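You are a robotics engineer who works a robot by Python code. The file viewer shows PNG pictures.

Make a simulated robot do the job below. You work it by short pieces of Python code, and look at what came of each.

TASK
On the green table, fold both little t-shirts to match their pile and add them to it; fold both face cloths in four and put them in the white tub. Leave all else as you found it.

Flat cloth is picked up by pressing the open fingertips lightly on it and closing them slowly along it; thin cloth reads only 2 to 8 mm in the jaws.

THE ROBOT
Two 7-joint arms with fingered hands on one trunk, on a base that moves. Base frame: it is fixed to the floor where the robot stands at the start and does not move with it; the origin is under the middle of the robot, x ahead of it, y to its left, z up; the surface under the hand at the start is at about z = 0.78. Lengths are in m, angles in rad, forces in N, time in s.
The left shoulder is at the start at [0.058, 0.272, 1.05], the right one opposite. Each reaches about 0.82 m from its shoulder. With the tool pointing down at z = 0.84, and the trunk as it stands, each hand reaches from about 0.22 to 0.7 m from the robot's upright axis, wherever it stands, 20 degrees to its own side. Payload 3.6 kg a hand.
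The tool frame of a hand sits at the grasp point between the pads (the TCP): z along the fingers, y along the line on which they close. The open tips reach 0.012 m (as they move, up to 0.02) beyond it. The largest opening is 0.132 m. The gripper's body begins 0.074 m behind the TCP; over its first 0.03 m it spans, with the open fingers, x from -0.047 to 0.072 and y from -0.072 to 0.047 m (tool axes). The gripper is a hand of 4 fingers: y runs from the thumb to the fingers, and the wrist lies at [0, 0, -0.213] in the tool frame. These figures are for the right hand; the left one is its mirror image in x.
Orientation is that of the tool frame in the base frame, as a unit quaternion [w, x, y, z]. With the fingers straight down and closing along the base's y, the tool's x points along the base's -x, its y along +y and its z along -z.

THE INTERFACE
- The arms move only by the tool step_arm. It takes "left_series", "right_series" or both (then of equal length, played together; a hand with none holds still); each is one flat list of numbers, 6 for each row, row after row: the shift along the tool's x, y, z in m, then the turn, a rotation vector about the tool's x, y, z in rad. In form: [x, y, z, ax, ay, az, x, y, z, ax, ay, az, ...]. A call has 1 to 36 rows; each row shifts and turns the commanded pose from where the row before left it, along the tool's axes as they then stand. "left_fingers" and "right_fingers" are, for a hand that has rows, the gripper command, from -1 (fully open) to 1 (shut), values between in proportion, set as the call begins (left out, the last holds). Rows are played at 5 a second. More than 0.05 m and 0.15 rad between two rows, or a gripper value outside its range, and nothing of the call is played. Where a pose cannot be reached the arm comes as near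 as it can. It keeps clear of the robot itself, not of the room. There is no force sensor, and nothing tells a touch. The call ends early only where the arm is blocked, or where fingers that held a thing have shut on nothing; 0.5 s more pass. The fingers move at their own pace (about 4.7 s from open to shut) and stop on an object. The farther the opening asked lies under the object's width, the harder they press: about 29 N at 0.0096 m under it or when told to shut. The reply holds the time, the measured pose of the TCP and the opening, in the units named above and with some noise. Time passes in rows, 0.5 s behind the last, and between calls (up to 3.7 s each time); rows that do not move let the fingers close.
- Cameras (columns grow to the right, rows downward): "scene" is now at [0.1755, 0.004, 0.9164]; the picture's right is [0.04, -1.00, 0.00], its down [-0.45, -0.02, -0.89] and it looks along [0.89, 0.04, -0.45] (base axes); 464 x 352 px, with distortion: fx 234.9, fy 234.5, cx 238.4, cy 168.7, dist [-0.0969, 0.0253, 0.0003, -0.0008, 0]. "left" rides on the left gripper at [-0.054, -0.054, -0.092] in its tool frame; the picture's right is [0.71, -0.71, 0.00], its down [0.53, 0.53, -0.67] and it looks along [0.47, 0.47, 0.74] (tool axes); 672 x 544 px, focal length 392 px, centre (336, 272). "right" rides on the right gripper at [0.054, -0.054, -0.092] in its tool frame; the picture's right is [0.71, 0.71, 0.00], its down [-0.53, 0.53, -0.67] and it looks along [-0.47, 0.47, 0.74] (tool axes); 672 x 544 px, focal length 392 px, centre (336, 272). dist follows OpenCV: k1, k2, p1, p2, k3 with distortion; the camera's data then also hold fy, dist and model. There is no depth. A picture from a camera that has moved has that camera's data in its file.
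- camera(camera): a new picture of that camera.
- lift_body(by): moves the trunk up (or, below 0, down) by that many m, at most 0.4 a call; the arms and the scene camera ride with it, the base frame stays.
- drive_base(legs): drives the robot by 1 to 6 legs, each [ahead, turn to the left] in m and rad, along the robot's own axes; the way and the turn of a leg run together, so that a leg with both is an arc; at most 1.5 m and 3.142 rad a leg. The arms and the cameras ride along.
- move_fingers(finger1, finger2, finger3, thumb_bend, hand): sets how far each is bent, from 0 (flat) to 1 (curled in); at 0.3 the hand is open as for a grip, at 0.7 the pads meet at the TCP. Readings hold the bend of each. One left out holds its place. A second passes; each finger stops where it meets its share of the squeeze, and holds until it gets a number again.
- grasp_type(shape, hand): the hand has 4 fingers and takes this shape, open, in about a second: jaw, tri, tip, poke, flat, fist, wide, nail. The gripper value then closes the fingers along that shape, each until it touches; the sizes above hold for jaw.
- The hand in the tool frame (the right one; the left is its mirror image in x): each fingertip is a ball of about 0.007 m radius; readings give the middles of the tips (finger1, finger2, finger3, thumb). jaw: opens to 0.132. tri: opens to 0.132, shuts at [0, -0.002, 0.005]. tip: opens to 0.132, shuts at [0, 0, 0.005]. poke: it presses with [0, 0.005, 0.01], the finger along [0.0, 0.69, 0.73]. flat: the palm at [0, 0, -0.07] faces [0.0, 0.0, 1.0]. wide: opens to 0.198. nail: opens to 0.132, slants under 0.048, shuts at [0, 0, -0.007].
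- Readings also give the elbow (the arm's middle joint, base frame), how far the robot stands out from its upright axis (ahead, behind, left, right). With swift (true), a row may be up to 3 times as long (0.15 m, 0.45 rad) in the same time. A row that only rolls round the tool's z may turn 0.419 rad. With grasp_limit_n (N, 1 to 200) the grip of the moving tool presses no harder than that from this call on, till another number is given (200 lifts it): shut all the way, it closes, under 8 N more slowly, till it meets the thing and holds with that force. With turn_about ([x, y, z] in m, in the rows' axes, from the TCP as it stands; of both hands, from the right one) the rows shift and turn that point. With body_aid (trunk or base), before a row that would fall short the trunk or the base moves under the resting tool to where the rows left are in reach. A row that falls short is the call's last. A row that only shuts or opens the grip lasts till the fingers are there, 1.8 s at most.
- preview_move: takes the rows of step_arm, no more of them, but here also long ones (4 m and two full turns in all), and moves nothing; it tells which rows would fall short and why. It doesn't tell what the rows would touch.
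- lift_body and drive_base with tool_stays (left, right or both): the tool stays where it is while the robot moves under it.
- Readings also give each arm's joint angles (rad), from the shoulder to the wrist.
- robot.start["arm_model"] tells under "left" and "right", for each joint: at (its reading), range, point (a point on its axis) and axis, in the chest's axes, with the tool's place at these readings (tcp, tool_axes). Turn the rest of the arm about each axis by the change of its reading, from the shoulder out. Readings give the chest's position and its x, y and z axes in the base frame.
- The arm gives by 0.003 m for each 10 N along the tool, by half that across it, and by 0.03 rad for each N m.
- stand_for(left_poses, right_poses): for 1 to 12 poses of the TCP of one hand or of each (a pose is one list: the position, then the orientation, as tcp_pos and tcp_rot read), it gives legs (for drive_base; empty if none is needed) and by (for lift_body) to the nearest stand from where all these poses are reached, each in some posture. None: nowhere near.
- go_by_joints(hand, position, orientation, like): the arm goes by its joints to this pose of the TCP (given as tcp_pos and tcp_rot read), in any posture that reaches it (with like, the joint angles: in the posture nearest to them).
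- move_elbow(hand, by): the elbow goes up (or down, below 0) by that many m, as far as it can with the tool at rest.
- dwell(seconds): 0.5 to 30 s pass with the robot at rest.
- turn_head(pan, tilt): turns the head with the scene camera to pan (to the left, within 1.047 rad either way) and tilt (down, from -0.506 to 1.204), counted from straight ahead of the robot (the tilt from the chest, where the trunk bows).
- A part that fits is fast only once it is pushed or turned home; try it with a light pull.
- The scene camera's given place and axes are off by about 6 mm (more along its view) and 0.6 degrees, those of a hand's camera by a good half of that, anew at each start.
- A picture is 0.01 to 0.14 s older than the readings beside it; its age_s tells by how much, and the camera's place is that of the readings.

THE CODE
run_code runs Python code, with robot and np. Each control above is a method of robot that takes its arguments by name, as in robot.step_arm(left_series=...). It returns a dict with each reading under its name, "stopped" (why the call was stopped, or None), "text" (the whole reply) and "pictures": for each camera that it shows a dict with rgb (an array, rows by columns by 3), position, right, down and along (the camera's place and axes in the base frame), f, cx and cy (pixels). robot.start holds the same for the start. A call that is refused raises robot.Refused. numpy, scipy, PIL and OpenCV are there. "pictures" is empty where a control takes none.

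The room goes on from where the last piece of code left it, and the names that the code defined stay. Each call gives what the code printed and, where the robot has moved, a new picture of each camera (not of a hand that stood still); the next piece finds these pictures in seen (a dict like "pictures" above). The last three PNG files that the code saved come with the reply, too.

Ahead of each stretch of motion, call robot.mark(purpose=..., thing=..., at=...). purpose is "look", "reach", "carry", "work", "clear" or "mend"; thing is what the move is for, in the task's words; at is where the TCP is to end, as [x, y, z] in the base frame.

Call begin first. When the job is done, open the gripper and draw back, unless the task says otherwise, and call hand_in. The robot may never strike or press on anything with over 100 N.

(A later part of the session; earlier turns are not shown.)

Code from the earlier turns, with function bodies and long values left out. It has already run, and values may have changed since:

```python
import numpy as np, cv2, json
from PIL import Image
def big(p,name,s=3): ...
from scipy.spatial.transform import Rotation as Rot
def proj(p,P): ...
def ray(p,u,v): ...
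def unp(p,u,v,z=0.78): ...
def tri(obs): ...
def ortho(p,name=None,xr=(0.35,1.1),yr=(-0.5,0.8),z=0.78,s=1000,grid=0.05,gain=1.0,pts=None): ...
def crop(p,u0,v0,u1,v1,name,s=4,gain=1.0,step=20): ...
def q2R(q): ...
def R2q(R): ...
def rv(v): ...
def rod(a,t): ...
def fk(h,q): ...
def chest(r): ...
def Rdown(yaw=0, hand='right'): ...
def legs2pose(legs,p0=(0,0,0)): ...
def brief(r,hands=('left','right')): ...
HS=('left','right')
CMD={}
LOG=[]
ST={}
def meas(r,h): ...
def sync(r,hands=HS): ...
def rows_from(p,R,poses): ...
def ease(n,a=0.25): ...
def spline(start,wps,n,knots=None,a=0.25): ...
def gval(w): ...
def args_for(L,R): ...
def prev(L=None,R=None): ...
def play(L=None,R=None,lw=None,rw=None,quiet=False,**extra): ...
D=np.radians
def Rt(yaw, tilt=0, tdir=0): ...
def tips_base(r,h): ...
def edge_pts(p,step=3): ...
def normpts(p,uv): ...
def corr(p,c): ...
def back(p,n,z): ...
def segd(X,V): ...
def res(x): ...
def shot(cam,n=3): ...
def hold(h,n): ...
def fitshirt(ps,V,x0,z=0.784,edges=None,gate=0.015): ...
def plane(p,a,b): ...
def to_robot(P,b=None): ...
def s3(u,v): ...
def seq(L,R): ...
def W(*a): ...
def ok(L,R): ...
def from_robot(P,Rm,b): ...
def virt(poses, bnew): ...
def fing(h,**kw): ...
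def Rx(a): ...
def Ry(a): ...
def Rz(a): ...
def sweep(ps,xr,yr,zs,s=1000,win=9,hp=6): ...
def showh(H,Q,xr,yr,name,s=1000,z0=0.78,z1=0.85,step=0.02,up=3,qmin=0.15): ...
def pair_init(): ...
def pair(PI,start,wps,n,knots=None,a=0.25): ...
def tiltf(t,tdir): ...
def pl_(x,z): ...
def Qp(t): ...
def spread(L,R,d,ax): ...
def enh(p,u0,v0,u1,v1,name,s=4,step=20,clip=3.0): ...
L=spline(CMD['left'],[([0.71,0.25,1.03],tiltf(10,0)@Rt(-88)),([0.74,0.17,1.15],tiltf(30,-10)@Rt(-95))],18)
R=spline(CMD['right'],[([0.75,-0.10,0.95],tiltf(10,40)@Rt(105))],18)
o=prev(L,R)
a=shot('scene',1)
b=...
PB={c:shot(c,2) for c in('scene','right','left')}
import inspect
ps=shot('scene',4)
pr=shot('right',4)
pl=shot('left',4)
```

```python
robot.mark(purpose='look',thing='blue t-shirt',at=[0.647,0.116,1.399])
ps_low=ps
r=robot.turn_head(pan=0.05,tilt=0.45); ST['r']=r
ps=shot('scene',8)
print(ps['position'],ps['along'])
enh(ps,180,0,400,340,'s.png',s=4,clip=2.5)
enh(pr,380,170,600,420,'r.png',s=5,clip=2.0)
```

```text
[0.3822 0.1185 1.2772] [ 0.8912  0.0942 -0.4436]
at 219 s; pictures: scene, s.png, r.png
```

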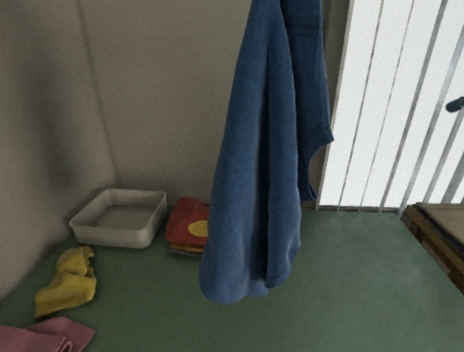

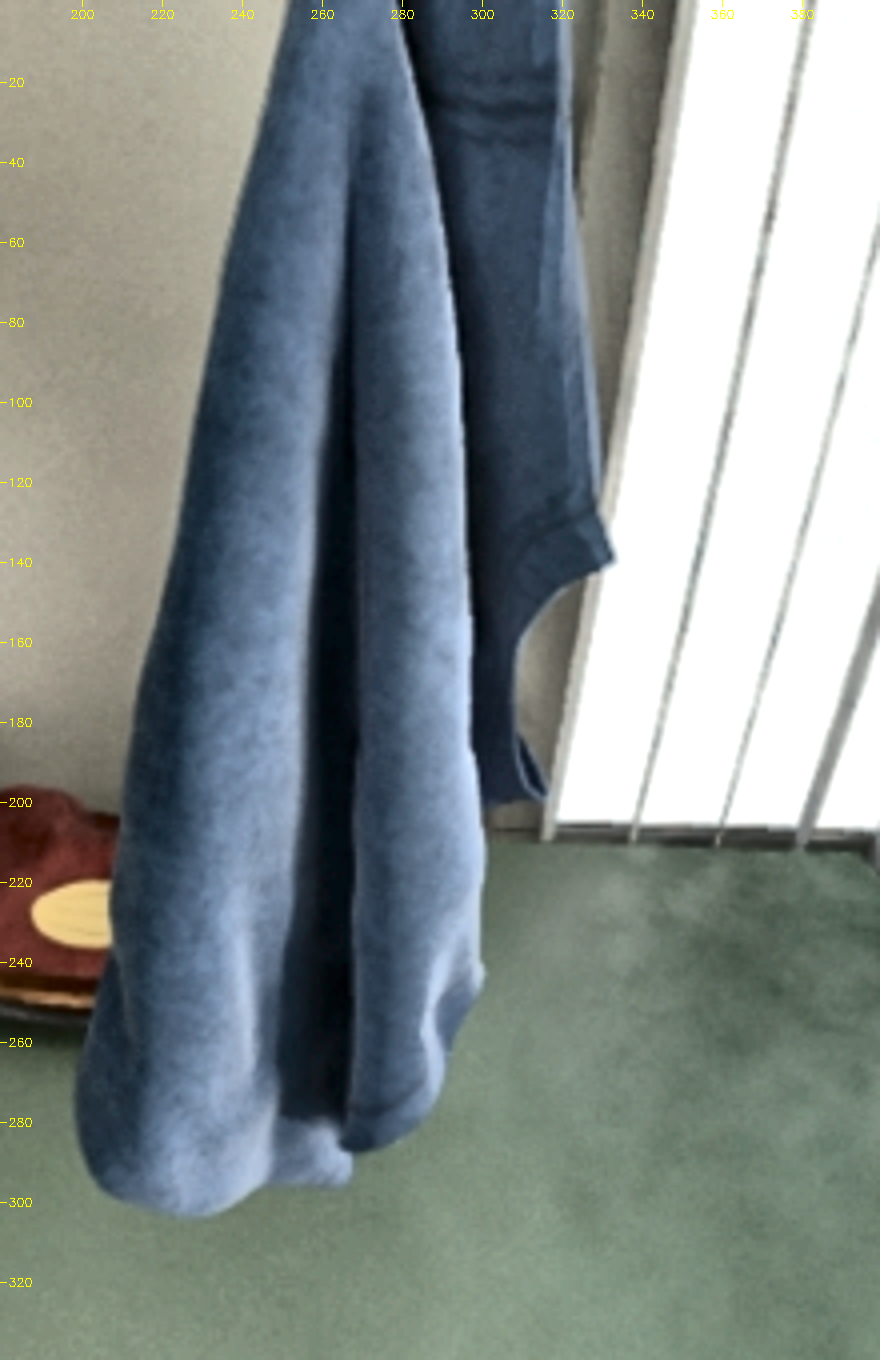

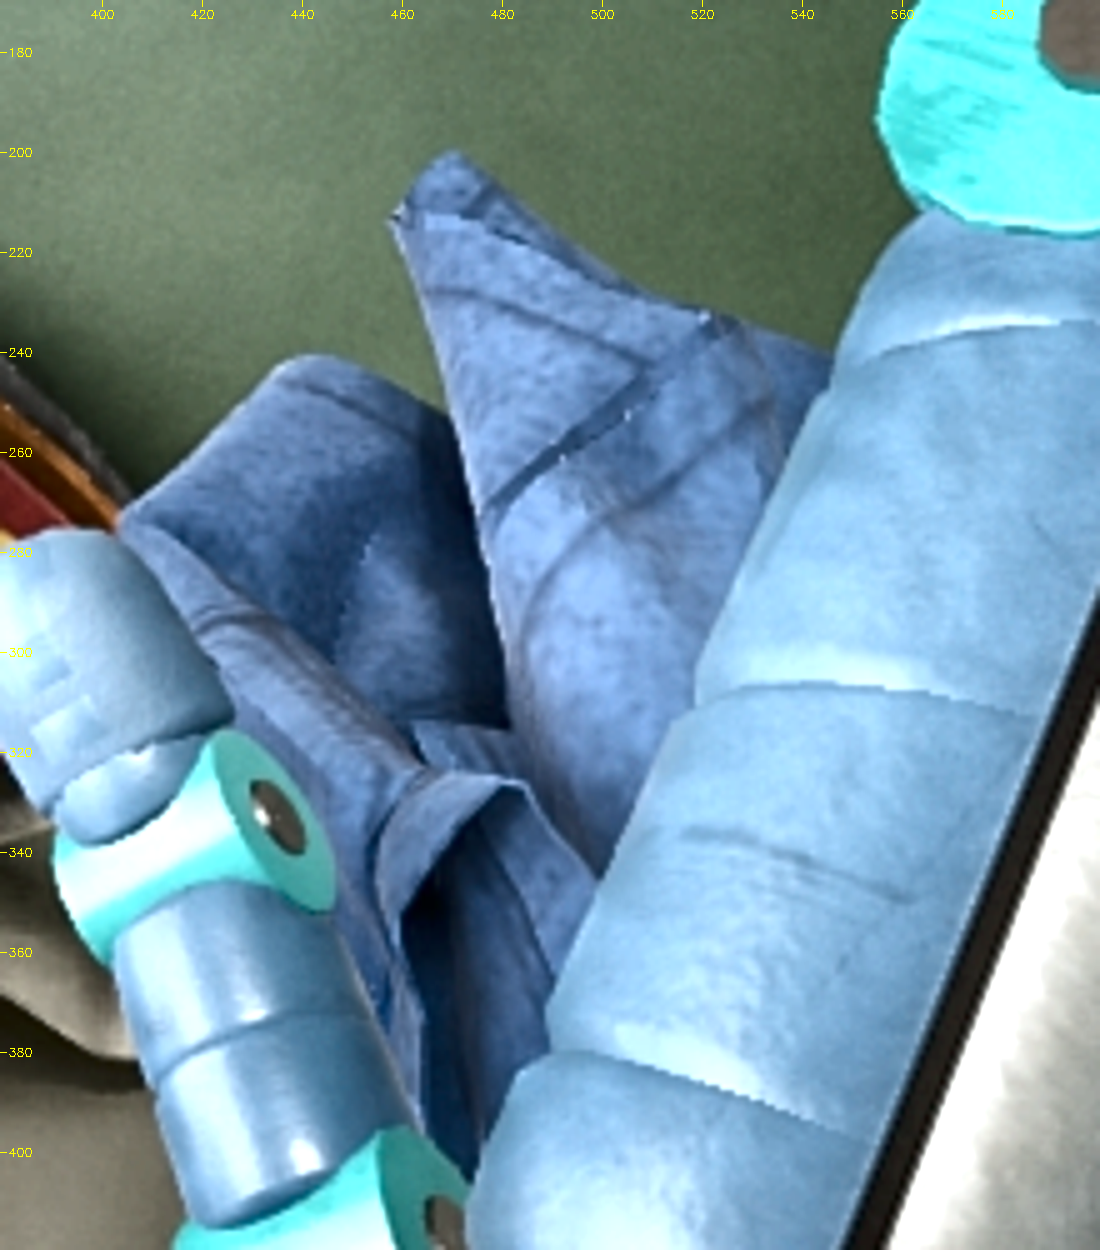

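```python
for a,b in [((266,286),(522,233)),((300,242),(478,272)),((267,296),(465,205)),((333,140),(484,326)),((316,199),(463,314)),((316,199),(484,326)),((300,242),(458,213)),((267,296),(522,233)),((300,242),(522,233))]:
    X,e=tri([(ps,*a),(pr,*b)]); print(a,b,X.round(3),e)
# epipolar lines of the right-camera points drawn in the head picture
q=dict(ps); im=ps['rgb'].copy()
im=np.array(Image.fromarray(im).resize((464*4,352*4),Image.BICUBIC)); im=np.clip(im*1.6,0,255).astype(np.uint8)
cols=[(255,0,0),(0,255,0),(255,255,0),(255,0,255),(0,255,255),(255,128,0)]
for c,b in zip(cols,[(522,233),(478,272),(458,213),(469,200),(440,242),(404,274)]):
    d=ray(pr,*b)
    for t in np.arange(0.25,0.62,0.02):
        X=pr['position']+d*t; u,v=proj(ps,X)
        cv2.circle(im,(int(u*4+2),int(v*4+2)),2,c,-1)
        if abs(t*100%10-5)<0.5 : cv2.putText(im,'%.2f'%X[2],(int(u*4+2),int(v*4-4)),0,0.4,c,1)
Image.fromarray(im[500:1400,700:1600]).save('s.png')
print(pr['position'])
```

```text
(266, 286) (522, 233) [0.596 0.1   0.992] [array([0.2, 0.7]), array([-0.5,  0.8])]
(300, 242) (478, 272) [0.633 0.059 1.049] [array([-0.8, -2.5]), array([ 1.7, -3.6])]
(267, 296) (465, 205) [0.638 0.096 0.92 ] [array([-1.1, -3.3]), array([ 2.4, -4.2])]
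(333, 140) (484, 326) [0.639 0.023 1.162] [array([ 9.3, 25.3]), array([-4.9, 48.8])]
(316, 199) (463, 314) [0.65  0.042 1.104] [array([0.5, 1.7]), array([-0.9,  2.8])]
(316, 199) (484, 326) [0.636 0.047 1.115] [array([0.1, 0.4]), array([-0.2,  0.7])]
(300, 242) (458, 213) [0.647 0.043 1.01 ] [array([ 5.5, 11.3]), array([-7.1, 18.6])]
(267, 296) (522, 233) [0.591 0.1   0.987] [array([-1.3, -4. ]), array([ 3. , -4.7])]
(300, 242) (522, 233) [0.602 0.053 1.051] [array([ 6.6, 13.5]), array([-8.9, 20.9])]
[ 0.5673 -0.2224  1.2762]
at 219 s; pictures: s.png
```

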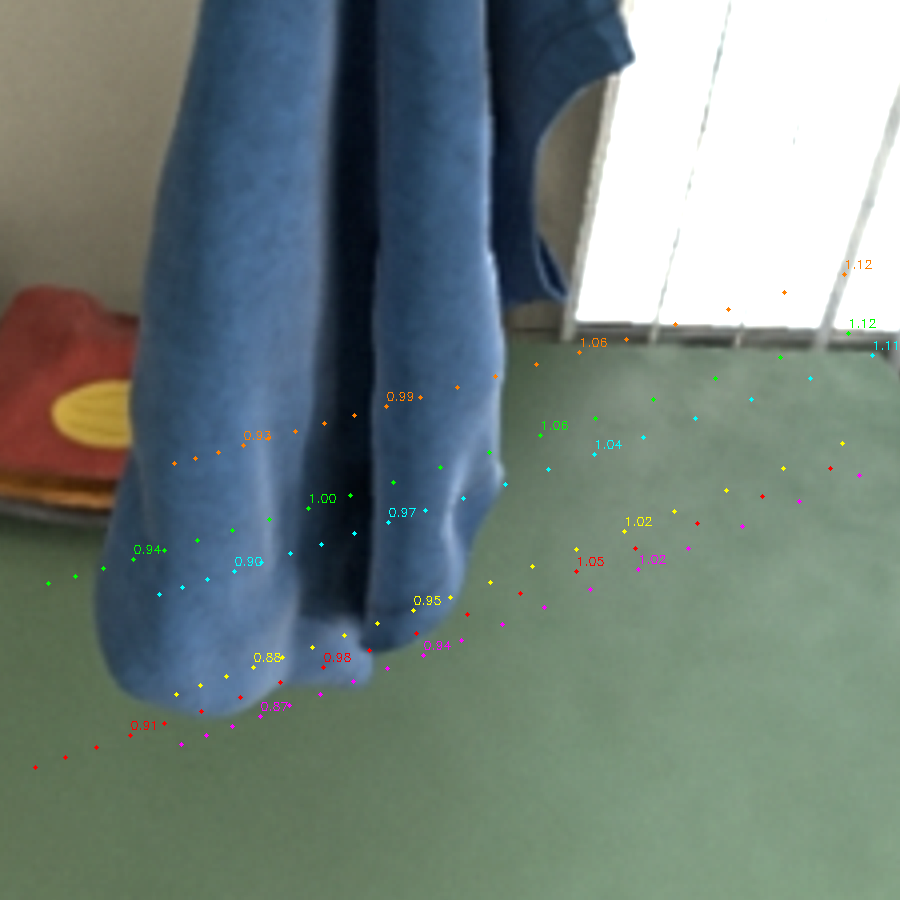

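```python
ps_mid=ps
r=robot.turn_head(pan=0.0,tilt=0.1); ST['r']=r
ps=shot('scene',12)
print(ps['position'],ps['along'])
enh(ps,150,0,370,352,'s.png',s=4,clip=2.5)
enh(pl,40,0,400,330,'l.png',s=4,clip=2.5)
brief(r)
```

```text
[0.3826 0.1137 1.3109] [ 0.9924  0.0548 -0.1106]
t 220.5 stopped None base [0.2111, 0.1041, 0.073] chest [0.2125, 0.1029, 1.3688] out [0.51, 0.26, 0.34, 0.61]
  left [0.6442, 0.1153, 1.3997] [0.044, 0.962, -0.092, 0.255] w 0.0 bend [0.28, 0.67, 0.27, 0.7] q [2.562, 0.62, -1.943, 1.738, -1.026, 0.895, 2.723] elb [0.3999, 0.3829, 1.6648]
  right [0.6261, -0.1558, 1.2006] [0.077, -0.078, 0.993, 0.042] w 0.0503 bend [0.04, 0.55, 0.04, 0.55] q [1.016, 1.306, -0.819, 2.189, 1.531, -1.539, -0.572] elb [0.453, -0.427, 1.377]
at 222 s; pictures: scene, s.png, l.png
```

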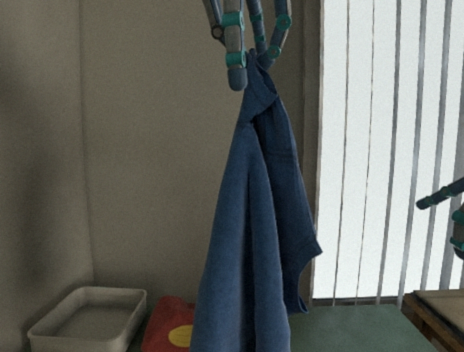

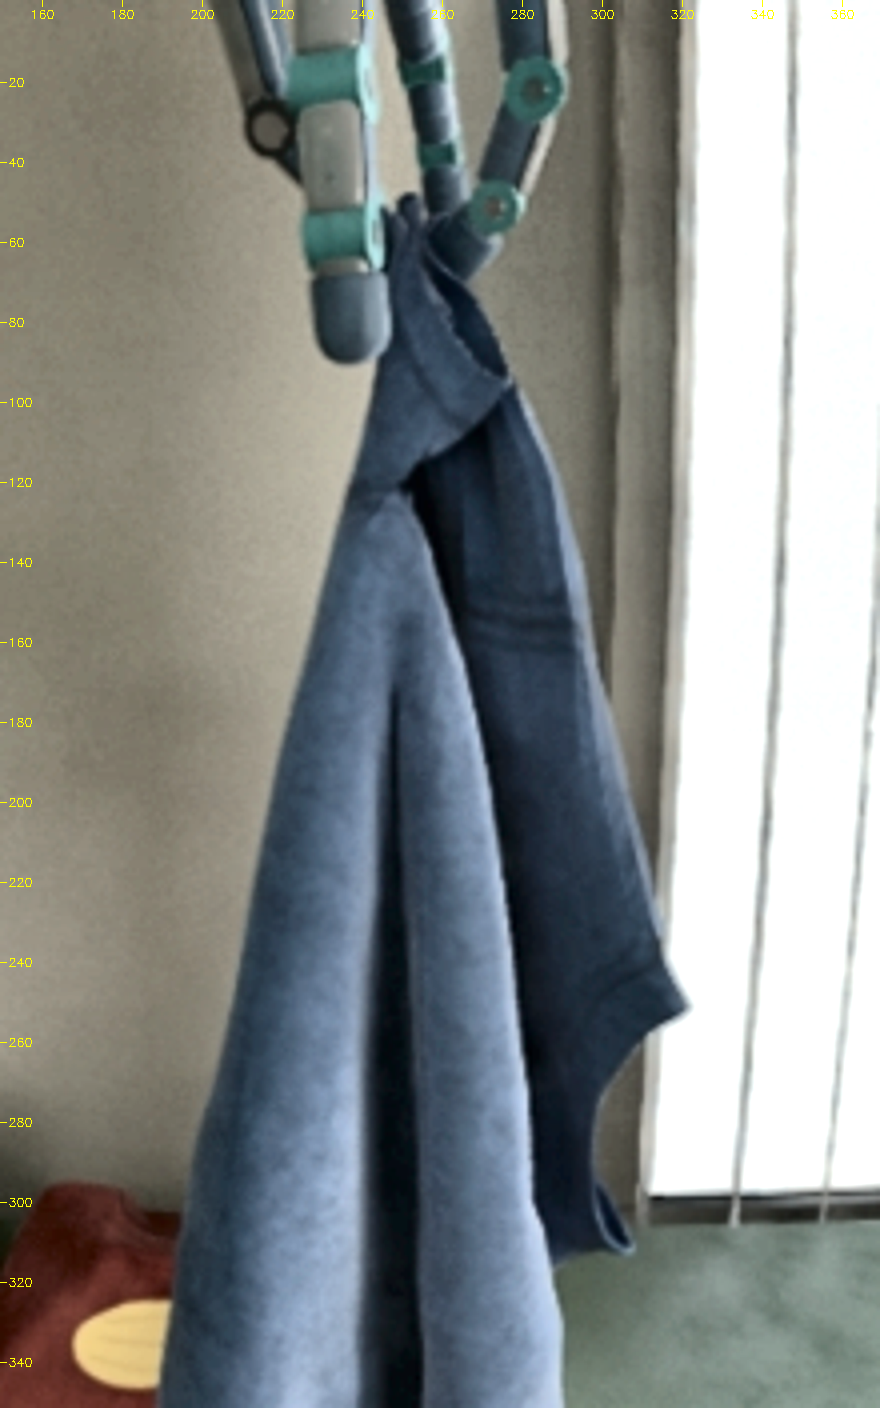

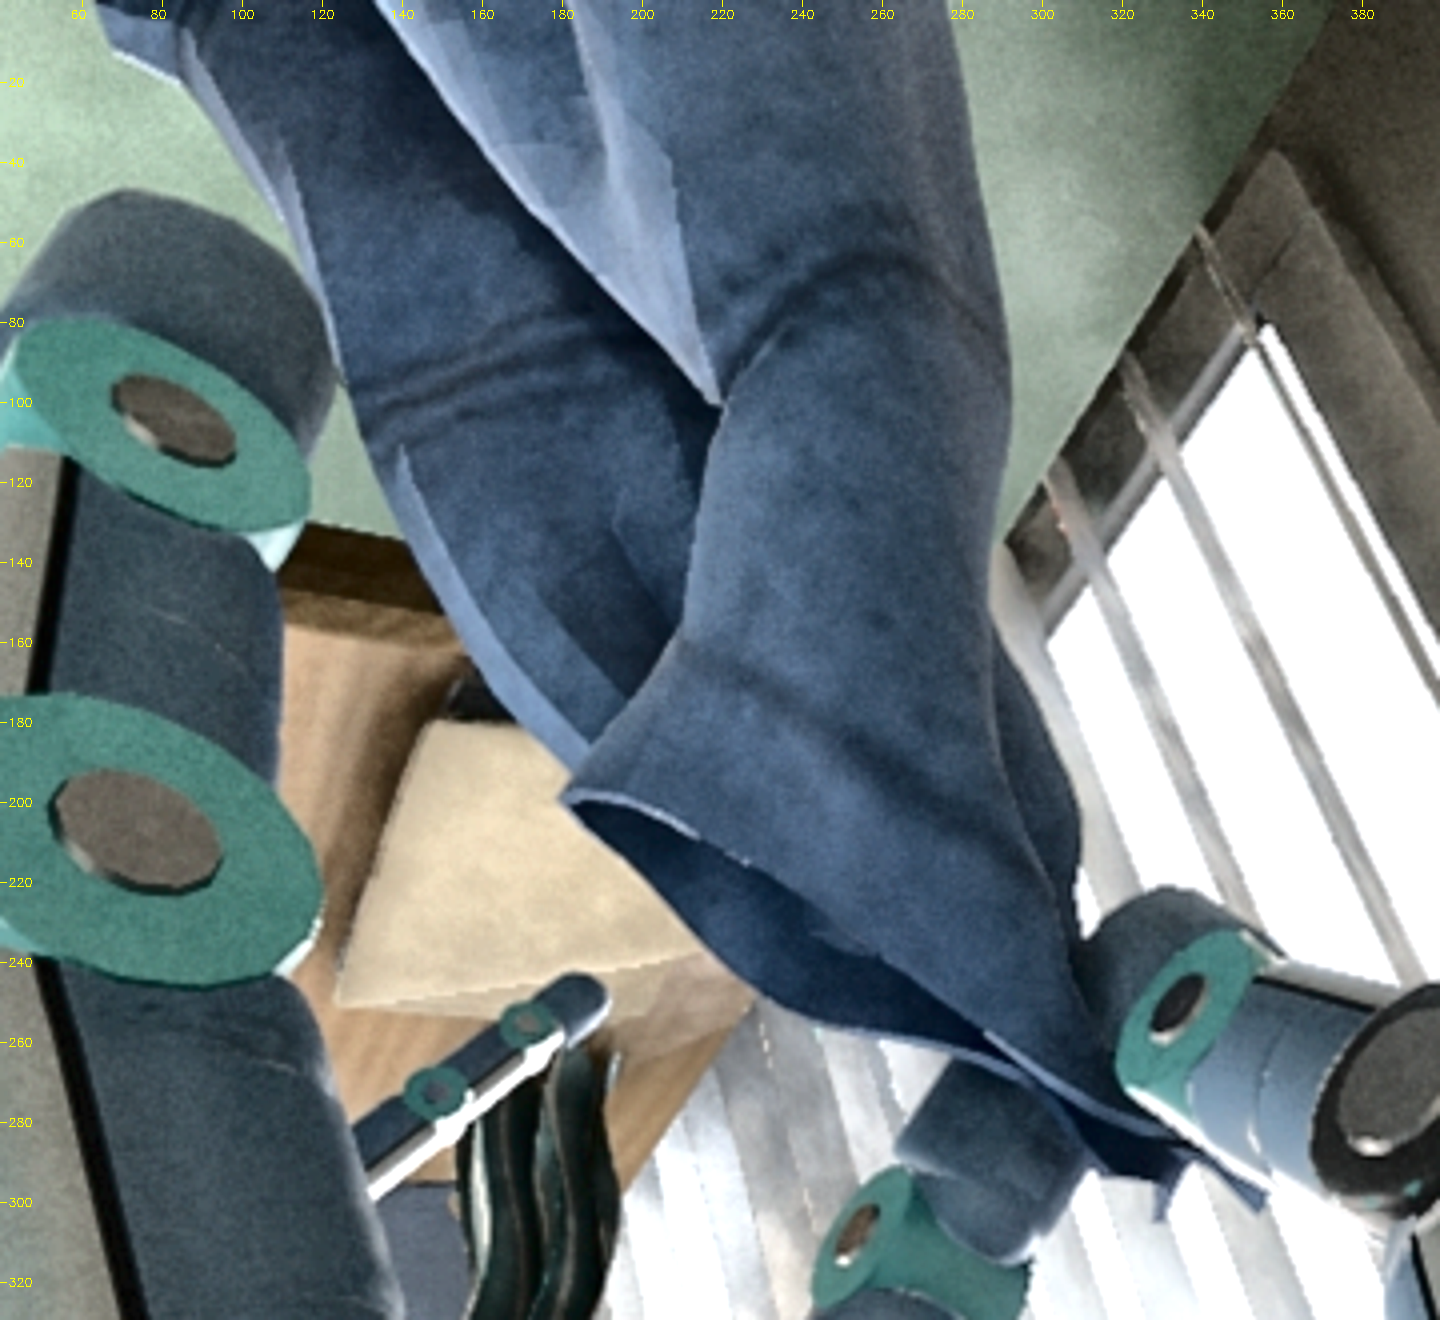

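```python
am=robot.start['arm_model']
r=ST['r']
print({k:v for k,v in r.items() if 'chest' in k})
def chestT(r):
    A=np.array([r[k] for k in r if k.startswith('chest') and 'ax' in k],float)
    return np.array(r['chest position'],float),A
print(chestT(r))
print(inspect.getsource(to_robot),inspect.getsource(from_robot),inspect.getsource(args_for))
print([k for k in r])
```

```text
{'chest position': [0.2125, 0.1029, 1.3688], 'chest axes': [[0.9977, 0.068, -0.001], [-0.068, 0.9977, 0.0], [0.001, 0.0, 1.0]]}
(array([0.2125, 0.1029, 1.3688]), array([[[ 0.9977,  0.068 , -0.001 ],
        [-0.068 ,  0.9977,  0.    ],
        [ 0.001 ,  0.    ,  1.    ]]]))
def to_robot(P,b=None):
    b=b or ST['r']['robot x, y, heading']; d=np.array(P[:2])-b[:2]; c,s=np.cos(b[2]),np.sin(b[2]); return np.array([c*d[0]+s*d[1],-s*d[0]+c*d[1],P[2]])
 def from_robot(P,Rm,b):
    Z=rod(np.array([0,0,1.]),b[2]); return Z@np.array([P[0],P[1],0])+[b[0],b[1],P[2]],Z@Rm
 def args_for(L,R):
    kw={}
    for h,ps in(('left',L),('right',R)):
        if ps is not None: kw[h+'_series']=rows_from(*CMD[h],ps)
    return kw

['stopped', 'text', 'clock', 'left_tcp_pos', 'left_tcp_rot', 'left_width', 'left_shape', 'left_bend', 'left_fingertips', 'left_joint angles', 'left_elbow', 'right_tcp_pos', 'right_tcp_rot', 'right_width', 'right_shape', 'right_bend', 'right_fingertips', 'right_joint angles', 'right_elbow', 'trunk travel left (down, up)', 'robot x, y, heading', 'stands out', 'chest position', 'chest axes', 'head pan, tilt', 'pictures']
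at 222 s; pictures: none, as the robot has not moved
```

```python
from scipy.optimize import least_squares
RNG={h:np.array(am[h]['range']) for h in HS}
def stand_now():
    r=ST['r']; b=r['robot x, y, heading']; return (b[0],b[1],b[2],r['chest position'][2])
def chest_of(st): return np.array([st[0],st[1],st[3]]),rod(np.array([0,0,1.]),st[2])
def ik(h,p,Rm,q0,st=None,w=0.003,qref=None):
    c,A=chest_of(st or stand_now()); pc=A.T@(np.array(p)-c); Rc=A.T@Rm; qref=np.array(q0 if qref is None else qref)
    def f(q):
        t,Rq,_,_=fk(h,q); return np.r_[t-pc,0.2*Rot.from_matrix(Rq@Rc.T).as_rotvec(),w*(q-qref)]
    s=least_squares(f,np.clip(q0,RNG[h][:,0]+0.04,RNG[h][:,1]-0.04),bounds=(RNG[h][:,0]+0.03,RNG[h][:,1]-0.03))
    e=f(s.x); t,Rq,pts,_=fk(h,s.x)
    return s.x,np.linalg.norm(e[:3]),np.linalg.norm(e[3:6])/0.2,c+A@pts[3]
q=np.array(ST['r']['left_joint angles'])
qf=q+np.array([0,0,0,0,np.pi,-2*q[5],-np.pi])
print(ik('left',*CMD['left'],qf))
seq=[('pres',(0.66,0.10,1.40),tiltf(30,-25)@Rt(195),None),
     ('hang',(0.72,0.2,1.33),Rt(0,40,0),None),
     ('hang2',(0.90,-0.03,1.25),Rt(0,45,0),(0.30,-0.05,-0.2,1.2)),
     ('mid',(0.62,-0.03,0.97),Rt(0,25,0),(0.30,-0.05,-0.2,1.2)),
     ('end',(0.445,-0.03,0.81),Rt(0,0,0),(0.185,-0.02,-0.25,1.18)),
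     ('fold',(0.70,-0.03,0.81),Rt(0,0,0),(0.185,-0.02,-0.25,1.18)),
     ('far',(0.89,-0.03,0.79),Rt(0,0,0),(0.30,-0.05,-0.22,1.12)),
     ('far2',(0.89,-0.03,0.79),Rt(180,0,0),(0.30,-0.05,-0.22,1.12))]
qq=qf
for n,p,Rm,st in seq:
    qq0=qq.copy()
    best=None
    for d7 in(0,2.5,-2.5):
        q1=qq0.copy(); q1[6]=np.clip(q1[6]+d7,-2.9,2.9)
        o=ik('left',p,Rm,q1,st)
        if best is None or o[1]+0.2*o[2]<best[1]+0.2*best[2]-1e-3: best=o
    qq=best[0]; print(n,qq.round(2),round(best[1],4),round(best[2],3),best[3].round(2))
for l in LOG:
    if l['clock']<120: print(l['clock'],np.round(l['left_joint angles'],2),np.round(l['right_joint angles'],2))
```

```text
(array([ 2.5462,  0.6068, -1.9412,  1.7151,  2.1176, -0.8966, -0.4331]), np.float64(1.7870425178961083e-06), np.float64(1.255311290638989e-05), array([0.4014, 0.3826, 1.6618]))
pres [ 2.38  0.63 -1.77  1.65  2.01 -0.97 -1.52] 0.0 0.0 [0.44 0.4  1.63]
hang [ 2.71  0.34 -2.54  1.82  2.1  -0.35  1.36] 0.0002 0.003 [0.38 0.3  1.67]
hang2 [ 2.64  0.5  -2.54  1.56  2.11 -0.67  1.29] 0.0 0.0 [0.54 0.15 1.5 ]
mid [ 2.31  0.31 -2.11  2.34  1.26 -0.84  2.7 ] 0.0001 0.001 [0.61 0.08 1.42]
end [ 1.89  0.17 -2.2   2.06  1.31 -0.59  2.53] 0.0 0.0 [0.56 0.08 1.27]
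fold [ 1.53  0.46 -1.93  1.26  1.82 -0.95  1.26] 0.0001 0.001 [0.6  0.19 1.19]
far [ 1.51  0.43 -1.83  0.91  1.93 -1.12  0.91] 0.0001 0.0 [0.71 0.16 1.12]
far2 [ 1.49  0.43 -1.79  0.91  1.89 -1.14 -2.22] 0.0 0.0 [0.71 0.16 1.11]
13.1 [ 1.38  1.46 -0.63  2.04 -1.08  2.01 -0.51] [ 1.83  0.36 -0.9   1.05  1.6  -2.01 -0.44]
18.2 [ 1.22  0.57 -1.37  1.87 -1.88  1.46 -0.7 ] [ 1.29  0.61 -1.36  1.29  1.44 -1.36 -0.18]
20.5 [ 1.12  0.57 -1.47  1.88 -2.02  1.38 -0.68] [ 1.22  0.57 -1.41  1.2   1.41 -1.26 -0.24]
21.4 [ 1.12  0.56 -1.47  1.88 -2.02  1.38 -0.68] [ 1.22  0.57 -1.41  1.21  1.4  -1.26 -0.24]
25.1 [ 1.11  0.56 -1.47  1.88 -2.02  1.38 -0.69] [ 1.22  0.57 -1.41  1.21  1.4  -1.26 -0.24]
27.4 [ 1.14  0.58 -1.45  2.   -2.    1.44 -0.59] [ 1.23  0.67 -1.4   1.41  1.4  -1.3  -0.13]
29.7 [ 1.04  0.6  -1.41  2.11 -1.87  1.38 -0.57] [ 1.19  0.82 -1.44  1.78  1.31 -1.3   0.1 ]
37.7 [ 1.26  0.44 -1.38  1.02 -1.57  1.52 -2.56] [ 1.21  0.41 -1.24  0.74  1.71 -1.55  0.94]
41.6 [ 1.34  0.56 -1.35  1.22 -1.67  1.39 -2.45] [ 1.35  0.52 -1.33  1.03  1.49 -1.39  1.24]
47.2 [ 1.34  0.56 -1.35  1.22 -1.67  1.39 -2.45] [ 1.34  0.53 -1.33  1.03  1.49 -1.39  1.33]
50.6 [ 1.43  0.63 -1.3   1.32 -1.62  1.48 -2.41] [ 1.44  0.61 -1.29  1.13  1.54 -1.49  1.38]
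53.8 [ 1.33  0.53 -1.35  1.05 -1.67  1.35 -2.66] [ 1.35  0.45 -1.33  1.02  1.44 -1.39  0.62]
57.3 [ 1.33  0.53 -1.35  1.06 -1.67  1.35 -2.66] [ 1.35  0.45 -1.33  1.03  1.44 -1.38  0.62]
58.6 [ 1.36  0.61 -1.34  1.22 -1.66  1.4  -2.52] [ 1.39  0.51 -1.35  1.13  1.48 -1.4   0.67]
69.0 [ 1.39  0.52 -1.55  2.1  -2.05  1.71 -0.5 ] [ 1.19  0.87 -1.42  2.    0.75 -1.18  1.34]
70.7 [ 1.38  0.52 -1.56  2.12 -2.06  1.71 -0.49] [ 1.25  0.97 -1.49  1.98  0.95 -0.91  0.88]
75.6 [ 1.36  0.9  -1.27  2.24 -1.65  1.52 -1.04] [ 1.52  0.88 -1.48  1.95  1.58 -1.34  0.89]
80.9 [ 1.32  0.93 -1.25  2.13 -1.66  1.52 -1.21] [ 1.56  0.7  -1.45  1.93  1.57 -1.39  1.25]
82.4 [ 1.32  0.93 -1.25  2.13 -1.66  1.52 -1.22] [ 1.56  0.7  -1.45  1.94  1.57 -1.39  1.25]
85.7 [ 1.28  0.74 -1.31  1.65 -1.61  1.48 -1.91] [ 1.54 -0.08 -1.42  1.49  1.26 -1.48  1.8 ]
87.3 [ 1.24  0.69 -1.34  1.59 -1.66  1.43 -1.92] [ 1.48 -0.07 -1.48  1.47  1.22 -1.44  1.78]
91.6 [ 1.31  0.74 -1.29  1.67 -1.58  1.51 -1.89] [ 1.55 -0.04 -1.38  1.53  1.28 -1.52  1.79]
94.9 [ 1.92  0.76 -1.76  1.64 -1.21  1.77 -1.89] [ 1.58  0.05 -1.07  1.68  1.22 -1.33  1.87]
99.5 [ 1.68 -0.   -1.7   0.88 -1.35  1.5  -1.88] [ 1.12  0.7  -1.3   2.23  1.03 -1.24  1.68]
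103.3 [ 1.76  0.46 -1.6   1.44 -1.34  1.3  -1.77] [ 1.33  0.81 -1.2   2.22  1.48 -1.49  1.58]
110.0 [ 1.69  0.95 -1.63  1.7  -1.36  1.29 -2.02] [ 1.39  0.76 -1.28  2.05  1.48 -1.53  1.53]
115.9 [ 1.89  0.56 -1.85  1.38 -0.98  1.24  0.99] [ 1.63  0.23 -1.29  1.92  1.44 -1.62  2.  ]
118.8 [ 1.67  0.33 -1.91  1.12 -1.    1.16  0.92] [ 1.47  0.17 -1.54  1.79  1.13 -1.44  1.96]
119.9 [ 1.69  0.35 -1.92  1.19 -1.01  1.13  0.96] [ 1.47  0.17 -1.54  1.79  1.13 -1.44  1.96]
at 222 s; pictures: none, as the robot has not moved
```

```python
def Rh(az,pitch=0,up=1):
    # fingers along azimuth az (deg), pitched down by pitch; tool x up (up=1) or down (up=-1)
    z=np.array([np.cos(D(az))*np.cos(D(pitch)),np.sin(D(az))*np.cos(D(pitch)),-np.sin(D(pitch))])
    x=np.array([0,0,1.])*up; x=x-z*(x@z); x/=np.linalg.norm(x)
    return np.c_[x,np.cross(z,x),z]
Lp=(np.array([0.67,0.13,1.40]),tiltf(30,-25)@Rt(195))
qt,e,er,el=ik('left',*Lp,np.array([2.38,0.63,-1.77,1.65,2.01,-0.97,-1.52])); print(qt,e,el)
c,A=chest_of(stand_now())
for s in np.linspace(0,1,9):
    t,Rq,_,_=fk('left',q+(qt-q)*s); print((c+A@t).round(3),(A@Rq)[:,2].round(2))
Rp=(np.array([0.52,-0.10,1.06]),Rh(62,10))
R=spline(CMD['right'],[Rp],20)
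prev(None,R)
print(ik('right',*Rp,np.array(ST['r']['right_joint angles'])+np.array([0,0,0,0,0,0,1.5])))
```

```text
[ 2.3585  0.7062 -1.7824  1.6862  1.9968 -0.9632 -1.5744] 3.31800755149187e-06 [0.4356 0.4254 1.6296]
[0.642 0.118 1.402] [ 0.48 -0.13 -0.87]
[0.604 0.053 1.406] [ 0.29 -0.45 -0.85]
[0.591 0.001 1.443] [ 0.21 -0.71 -0.67]
[ 0.609 -0.026  1.491] [ 0.27 -0.85 -0.45]
[ 0.65  -0.022  1.525] [ 0.44 -0.85 -0.28]
[0.696 0.008 1.53 ] [ 0.64 -0.73 -0.26]
[0.723 0.052 1.501] [ 0.75 -0.54 -0.39]
[0.717 0.097 1.45 ] [ 0.69 -0.35 -0.63]
[0.67 0.13 1.4 ] [ 0.45 -0.21 -0.87]
right_series 20 max step 0.0124 0.163
every row is in reach
right fingertips at the last pose, as now bent (base frame): [[0.521, -0.094, 1.157], [0.549, -0.111, 1.059], [0.506, -0.124, 0.966], [0.492, -0.081, 1.059]]
(array([ 0.2672,  1.4014, -1.3136,  2.1475,  0.916 ,  0.5256,  1.3903]), np.float64(0.0001052913286623796), np.float64(0.000992144896501787), array([ 0.3288, -0.4717,  1.2981]))
at 222 s; pictures: scene
```

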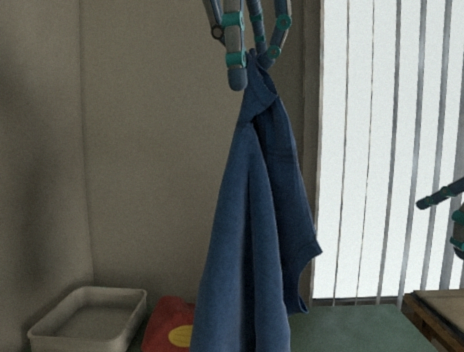

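```python
robot.mark(purpose='reach',thing='blue t-shirt (hem corner)',at=[0.52,-0.10,1.06])
Rp=(np.array([0.52,-0.10,1.06]),Rh(62,15))
R=spline(CMD['right'],[Rp],22)
r=play(None,R,rw=0.06); brief(r,('right',))
pr0=shot('right',2); big(pr0,'r0.png',2)
robot.mark(purpose='work',thing='blue t-shirt (turn the hem corner to the right hand)',at=[0.67,0.13,1.40])
qw=Rot.from_matrix(Lp[1]).as_quat(); 
r=robot.go_by_joints(hand='left',position=Lp[0].tolist(),orientation=[qw[3],qw[0],qw[1],qw[2]],like=qt.tolist())
sync(r,('left',)); brief(r)
r=robot.turn_head(pan=0.0,tilt=0.5); ST['r']=r
ps=shot('scene',6); pr=shot('right',3)
enh(ps,130,0,350,340,'s.png',s=4,clip=2.5); big(pr,'r.png',2)
```

```text
right at [ 0.5181 -0.1005  1.0606] err [-0.0019 -0.0005  0.0006] rot [-0.003 -0.002  0.004] w 0.0598 tips [-0.0004  0.0365  0.0047 -0.0001 -0.0369  0.0051]
t 226.4 stopped None base [0.2111, 0.1041, 0.073] chest [0.2121, 0.1029, 1.369] out [0.51, 0.26, 0.34, 0.64]
  right [0.5181, -0.1005, 1.0606] [-0.313, 0.679, 0.411, 0.521] w 0.0598 bend [0.04, 0.52, 0.04, 0.52] q [-0.319, 1.129, -0.482, 2.192, 2.438, -0.3, -0.234] elb [0.219, -0.4561, 1.229]
Traceback (most recent call last):
  File "code90", line 8, in <module>
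    r=robot.go_by_joints(hand='left',position=Lp[0].tolist(),orientation=[qw[3],qw[0],qw[1],qw[2]],like=qt.tolist())
Refused: it found no way there; nothing moved
at 226 s; pictures: scene, right, r0.png
```

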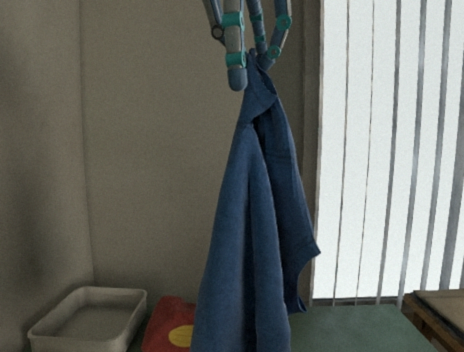

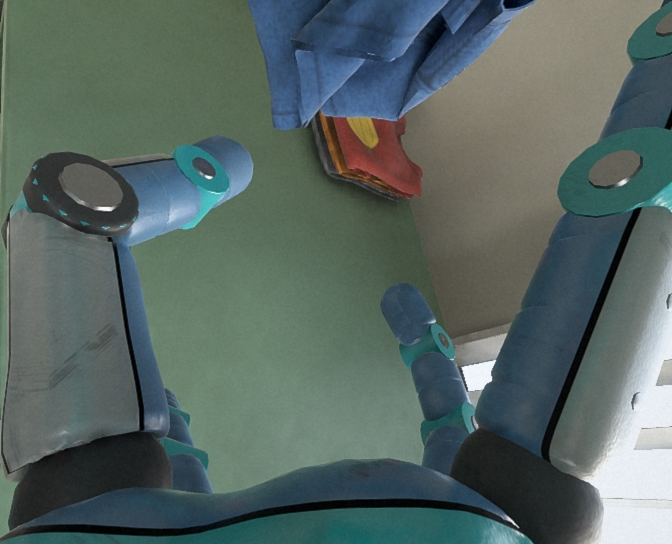

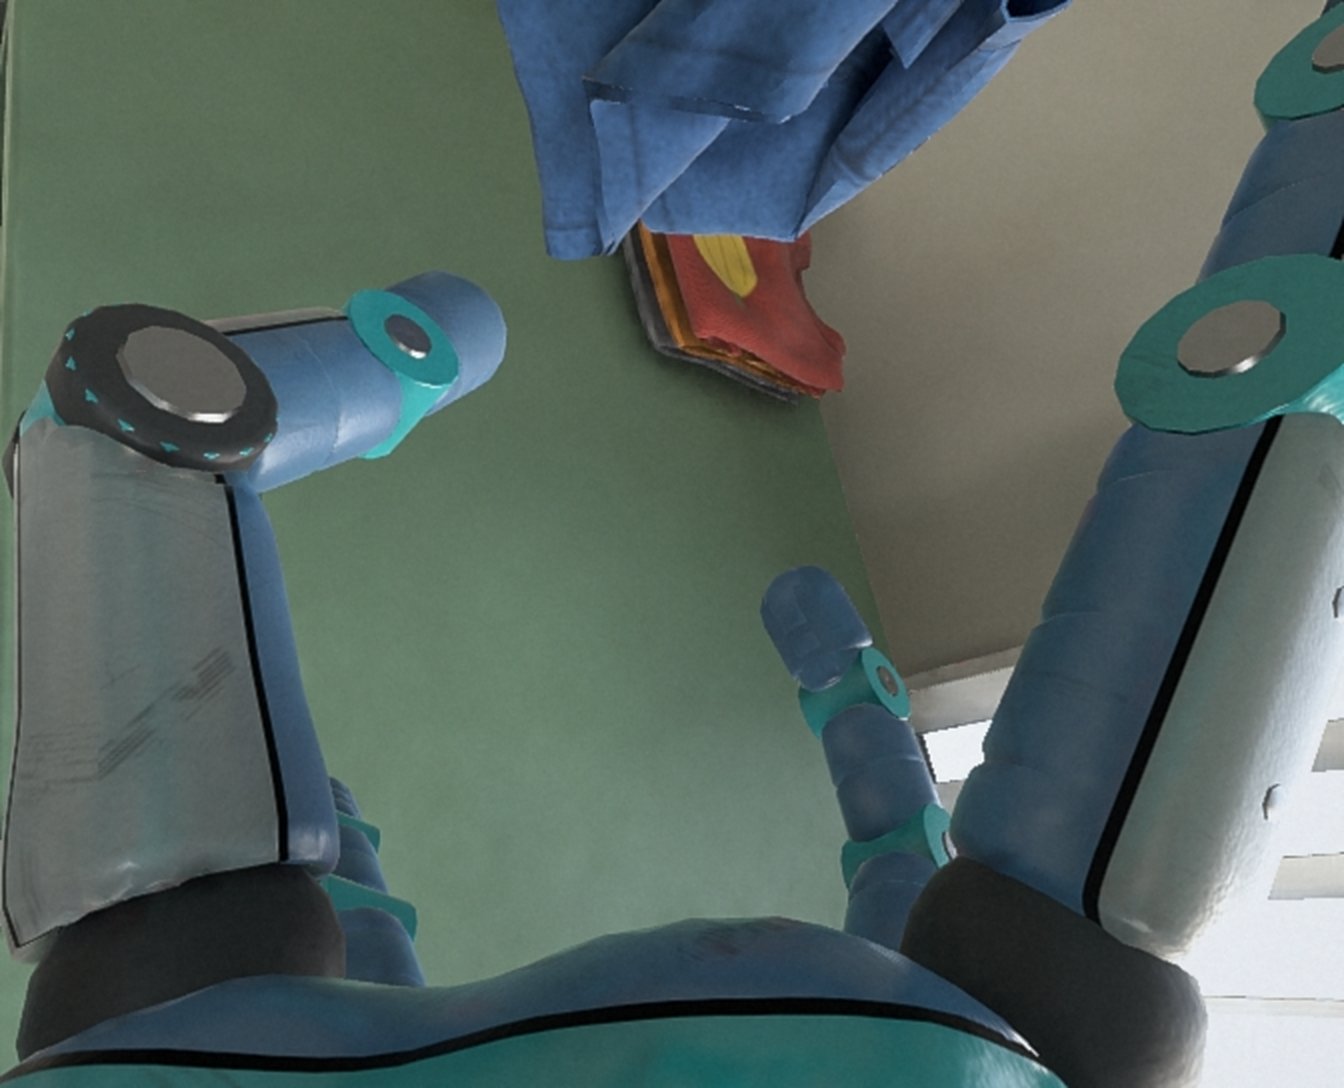

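```python
pr_old=pr; pr=shot('right',6)
enh(pr,230,0,560,150,'r.png',s=4,clip=2.0)
for a,b in [((522,233),(293,39)),((478,272),(392,61)),((458,213),(305,127)),((404,274),(400,119)),((463,314),(453,34)),((484,326),(507,10)),((463,314),(507,10)),((478,272),(453,34))]:
    X,e=tri([(pr_old,*a),(pr,*b)]); print(a,b,X.round(3),e,proj(ps_mid,X).round(0))
```

```text
(522, 233) (293, 39) [0.594 0.101 0.994] [array([2. , 1.9]), array([-0.2,  4.2])] [265. 287.]
(478, 272) (392, 61) [0.638 0.072 1.041] [array([-0.8, -0.9]), array([ 0.3, -1.8])] [289. 240.]
(458, 213) (305, 127) [0.65  0.092 0.938] [array([0.5, 0.6]), array([-0.1,  1. ])] [269. 280.]
(404, 274) (400, 119) [0.725 0.099 0.99 ] [array([0.3, 0.4]), array([-0.1,  0.7])] [268. 227.]
(463, 314) (453, 34) [0.66  0.076 1.078] [array([-0.8, -0.9]), array([ 0.4, -1.8])] [288. 210.]
(484, 326) (507, 10) [0.636 0.042 1.114] [array([-2.1, -2.2]), array([ 1.5, -4.8])] [320. 200.]
(463, 314) (507, 10) [0.645 0.042 1.108] [array([6.2, 5.7]), array([-3.3, 13.5])] [318. 200.]
(478, 272) (453, 34) [0.624 0.032 1.083] [array([7.4, 6.8]), array([-2.7, 15.8])] [325. 226.]
at 226 s; pictures: r.png
```

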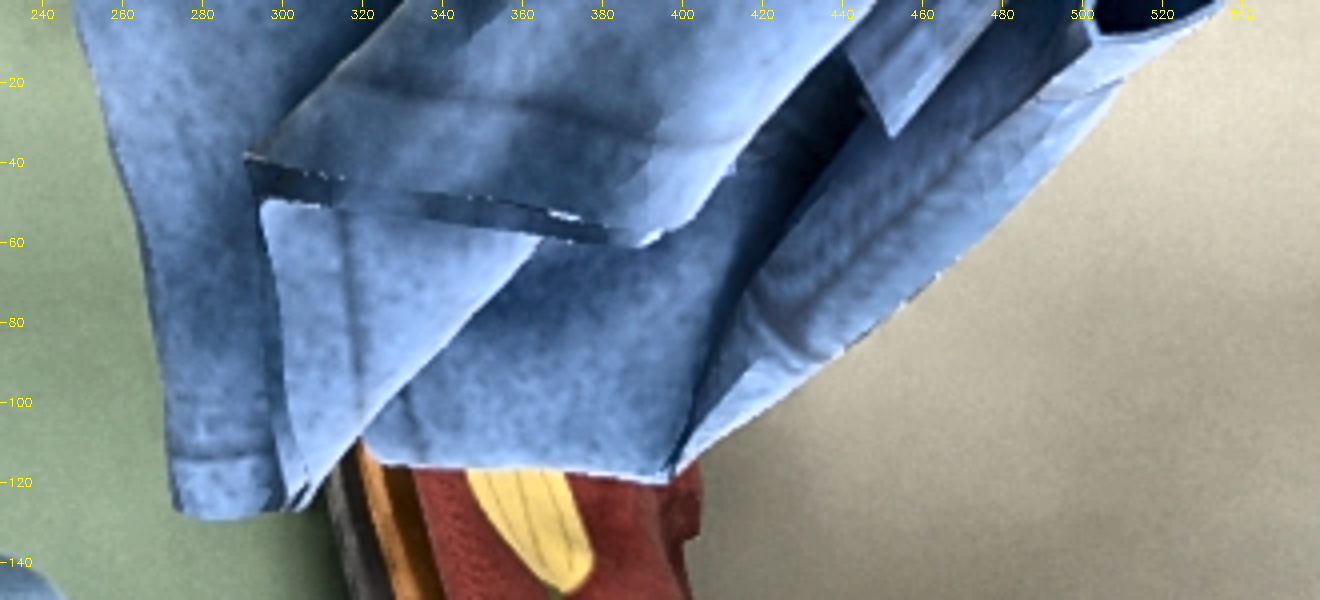

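```python
q=np.array(ST['r']['left_joint angles'])
Lp=(np.array([0.675,0.085,1.42]),tiltf(40,-35)@Rt(192))
qt,e,er,el=ik('left',*Lp,np.array([2.45,0.63,-1.85,1.65,2.0,-0.8,-1.52])); print(qt,e,el)
c,A=chest_of(stand_now()); p0=CMD['left'][0]
for s in np.linspace(0,1,9):
    t,Rq,_,_=fk('left',q+(qt-q)*s); P=c+A@t; print(P.round(3),np.linalg.norm(P-(p0+(Lp[0]-p0)*s)).round(3))
def qwxyz(Rm):
    a=Rot.from_matrix(Rm).as_quat(); return [float(a[3]),float(a[0]),float(a[1]),float(a[2])]
robot.mark(purpose='work',thing='blue t-shirt (turn the hem corner to the right hand)',at=Lp[0].tolist())
try:
    r=robot.go_by_joints(hand='left',position=Lp[0].tolist(),orientation=qwxyz(Lp[1]),like=qt.tolist())
    sync(r,('left',)); brief(r)
    r=robot.turn_head(pan=-0.1,tilt=0.45); ST['r']=r
    ps=shot('scene',6); pr=shot('right',3)
    enh(ps,130,0,350,340,'s.png',s=4,clip=2.5); big(pr,'r.png',2)
except robot.Refused as ex: print('refused',ex)
```

```text
[ 2.427   0.6726 -1.8445  1.7019  1.9679 -0.718  -1.5239] 4.742745720848828e-06 [0.4243 0.4105 1.6424]
[0.642 0.118 1.402] 0.007
[0.602 0.059 1.402] 0.071
[0.584 0.008 1.432] 0.125
[ 0.593 -0.024  1.473] 0.158
[ 0.624 -0.031  1.508] 0.168
[ 0.664 -0.014  1.521] 0.155
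[0.696 0.018 1.505] 0.121
[0.702 0.054 1.466] 0.067
[0.675 0.085 1.42 ] 0.0
refused it found no way there; nothing moved
at 226 s; pictures: scene
```

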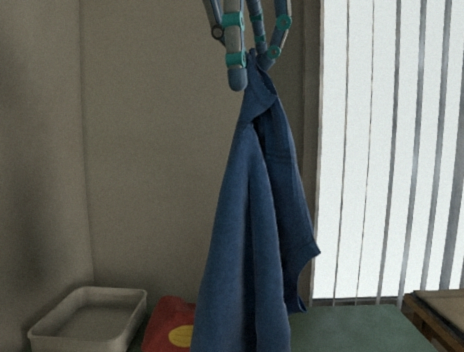

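```python
def maxyaw(p,t,td,st,q0):
    qq=np.array(q0); last=None
    for yaw in range(240,380,10):
        o=ik('left',p,tiltf(t,td)@Rt(yaw),qq,st,w=0.002,qref=q0)
        if o[1]>0.002 or o[2]>0.02: break
        qq=o[0]; last=(yaw,qq.round(2),o[3].round(2))
    return last
st=(0.30,-0.05,-0.1,1.2)
q0=np.array([1.5,0.8,-1.2,1.5,-1.0,1.0,2.0])
for p in [(0.92,-0.03,1.25),(0.78,-0.03,1.12),(0.62,-0.03,0.97)]:
    for t,td in [(30,0),(50,0),(50,30),(70,0),(70,30),(40,-40),(60,-60)]:
        print(p,t,td,maxyaw(p,t,td,st,q0))
```

```text
(0.92, -0.03, 1.25) 30 0 (310, array([ 2.44,  0.34, -2.5 ,  1.  , -0.49,  1.  ,  2.97]), array([0.57, 0.13, 1.45]))
(0.92, -0.03, 1.25) 50 0 (300, array([ 1.46,  0.3 , -0.52,  1.41, -2.73,  1.85,  2.97]), array([0.68, 0.18, 1.21]))
(0.92, -0.03, 1.25) 50 30 (300, array([ 1.77,  0.26, -0.95,  1.01, -2.52,  1.93,  2.97]), array([0.66, 0.13, 1.29]))
(0.92, -0.03, 1.25) 70 0 (280, array([ 1.48,  0.53, -0.91,  1.67, -2.78,  1.65,  2.97]), array([0.68, 0.24, 1.22]))
(0.92, -0.03, 1.25) 70 30 (290, array([ 1.77,  0.31, -1.22,  1.21, -2.65,  1.92,  2.97]), array([0.66, 0.14, 1.29]))
(0.92, -0.03, 1.25) 40 -40 (330, array([ 2.47,  0.56, -2.54,  1.28, -0.05,  0.6 ,  2.97]), array([0.57, 0.19, 1.47]))
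(0.92, -0.03, 1.25) 60 -60 (370, array([ 2.33,  0.79, -2.42,  1.43,  0.61,  0.44,  2.97]), array([0.59, 0.27, 1.44]))
(0.78, -0.03, 1.12) 30 0 (260, array([ 1.55,  0.6 , -1.07,  1.86, -1.97,  1.79,  2.97]), array([0.68, 0.25, 1.25]))
(0.78, -0.03, 1.12) 50 0 (260, array([ 1.37,  0.51, -1.01,  2.07, -2.49,  1.98,  2.97]), array([0.68, 0.24, 1.19]))
(0.78, -0.03, 1.12) 50 30 (250, array([ 1.95,  0.42, -1.59,  1.75, -1.87,  1.81,  2.97]), array([0.65, 0.16, 1.34]))
(0.78, -0.03, 1.12) 70 0 (250, array([ 1.44,  0.53, -1.31,  2.17, -2.82,  1.98,  2.97]), array([0.68, 0.24, 1.2 ]))
(0.78, -0.03, 1.12) 70 30 (240, array([ 2.05,  0.26, -1.8 ,  1.76, -1.99,  1.91,  2.97]), array([0.63, 0.11, 1.35]))
(0.78, -0.03, 1.12) 40 -40 (280, array([ 0.98,  0.36, -0.41,  2.05, -2.38,  1.89,  2.97]), array([0.64, 0.25, 1.07]))
(0.78, -0.03, 1.12) 60 -60 (320, array([ 0.7 , -0.31,  0.22,  2.13, -2.69,  1.95,  2.97]), array([0.54, 0.1 , 0.98]))
(0.62, -0.03, 0.97) 30 0 None
(0.62, -0.03, 0.97) 50 0 None
(0.62, -0.03, 0.97) 50 30 None
(0.62, -0.03, 0.97) 70 0 None
(0.62, -0.03, 0.97) 70 30 None
(0.62, -0.03, 0.97) 40 -40 None
(0.62, -0.03, 0.97) 60 -60 None
at 226 s; pictures: none, as the robot has not moved
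```

```python
Lp=(np.array([0.69,0.10,1.40]),tiltf(30,-15)@Rt(175))
L=spline(CMD['left'],[Lp],16,a=0.4)+[Lp]*4
print(ok(L,None))
robot.mark(purpose='work',thing='blue t-shirt (turn the hem corner to the right hand)',at=Lp[0].tolist())
r=play(L,None); brief(r,('left',))
r=robot.turn_head(pan=-0.1,tilt=0.45); ST['r']=r
ps=shot('scene',8); pr=shot('right',3)
enh(ps,130,0,350,340,'s.png',s=4,clip=2.5); big(pr,'r.png',2)
```

```text
(True, 'every row is in reach')
Traceback (most recent call last):
  File "code94", line 5, in <module>
    r=play(L,None); brief(r,('left',))
  File "code10", line 42, in play
    r=robot.step_arm(**kw,**extra)
Refused: row 7 steps farther than a row can; nothing moved
at 226 s; pictures: scene
```

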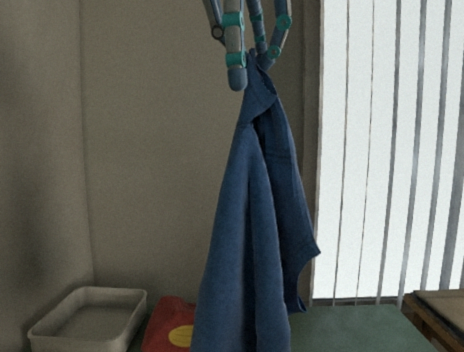

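```python
L=spline(CMD['left'],[Lp],18,a=0.35)+[Lp]*3
r=play(L,None); brief(r,('left',))
r=robot.turn_head(pan=-0.1,tilt=0.45); ST['r']=r
ps=shot('scene',8); pr=shot('right',3)
enh(ps,130,0,350,340,'s.png',s=4,clip=2.5); big(pr,'r.png',2)
```

```text
left at [0.6868 0.0993 1.4011] err [-0.0032 -0.0007  0.0011] rot [-0.003 -0.001 -0.003] w 0.0 tips [ 0.0006  0.0096  0.0063  0.     -0.0049  0.0054]
t 230.7 stopped None base [0.2111, 0.1041, 0.073] chest [0.2123, 0.103, 1.3689] out [0.5, 0.26, 0.34, 0.64]
  left [0.6868, 0.0993, 1.4011] [0.138, -0.652, 0.713, -0.22] w 0.0 bend [0.28, 0.68, 0.27, 0.7] q [2.334, 0.572, -1.723, 1.539, -1.208, 1.084, 1.241] elb [0.4529, 0.384, 1.6201]
at 232 s; pictures: scene, left, s.png, r.png
```

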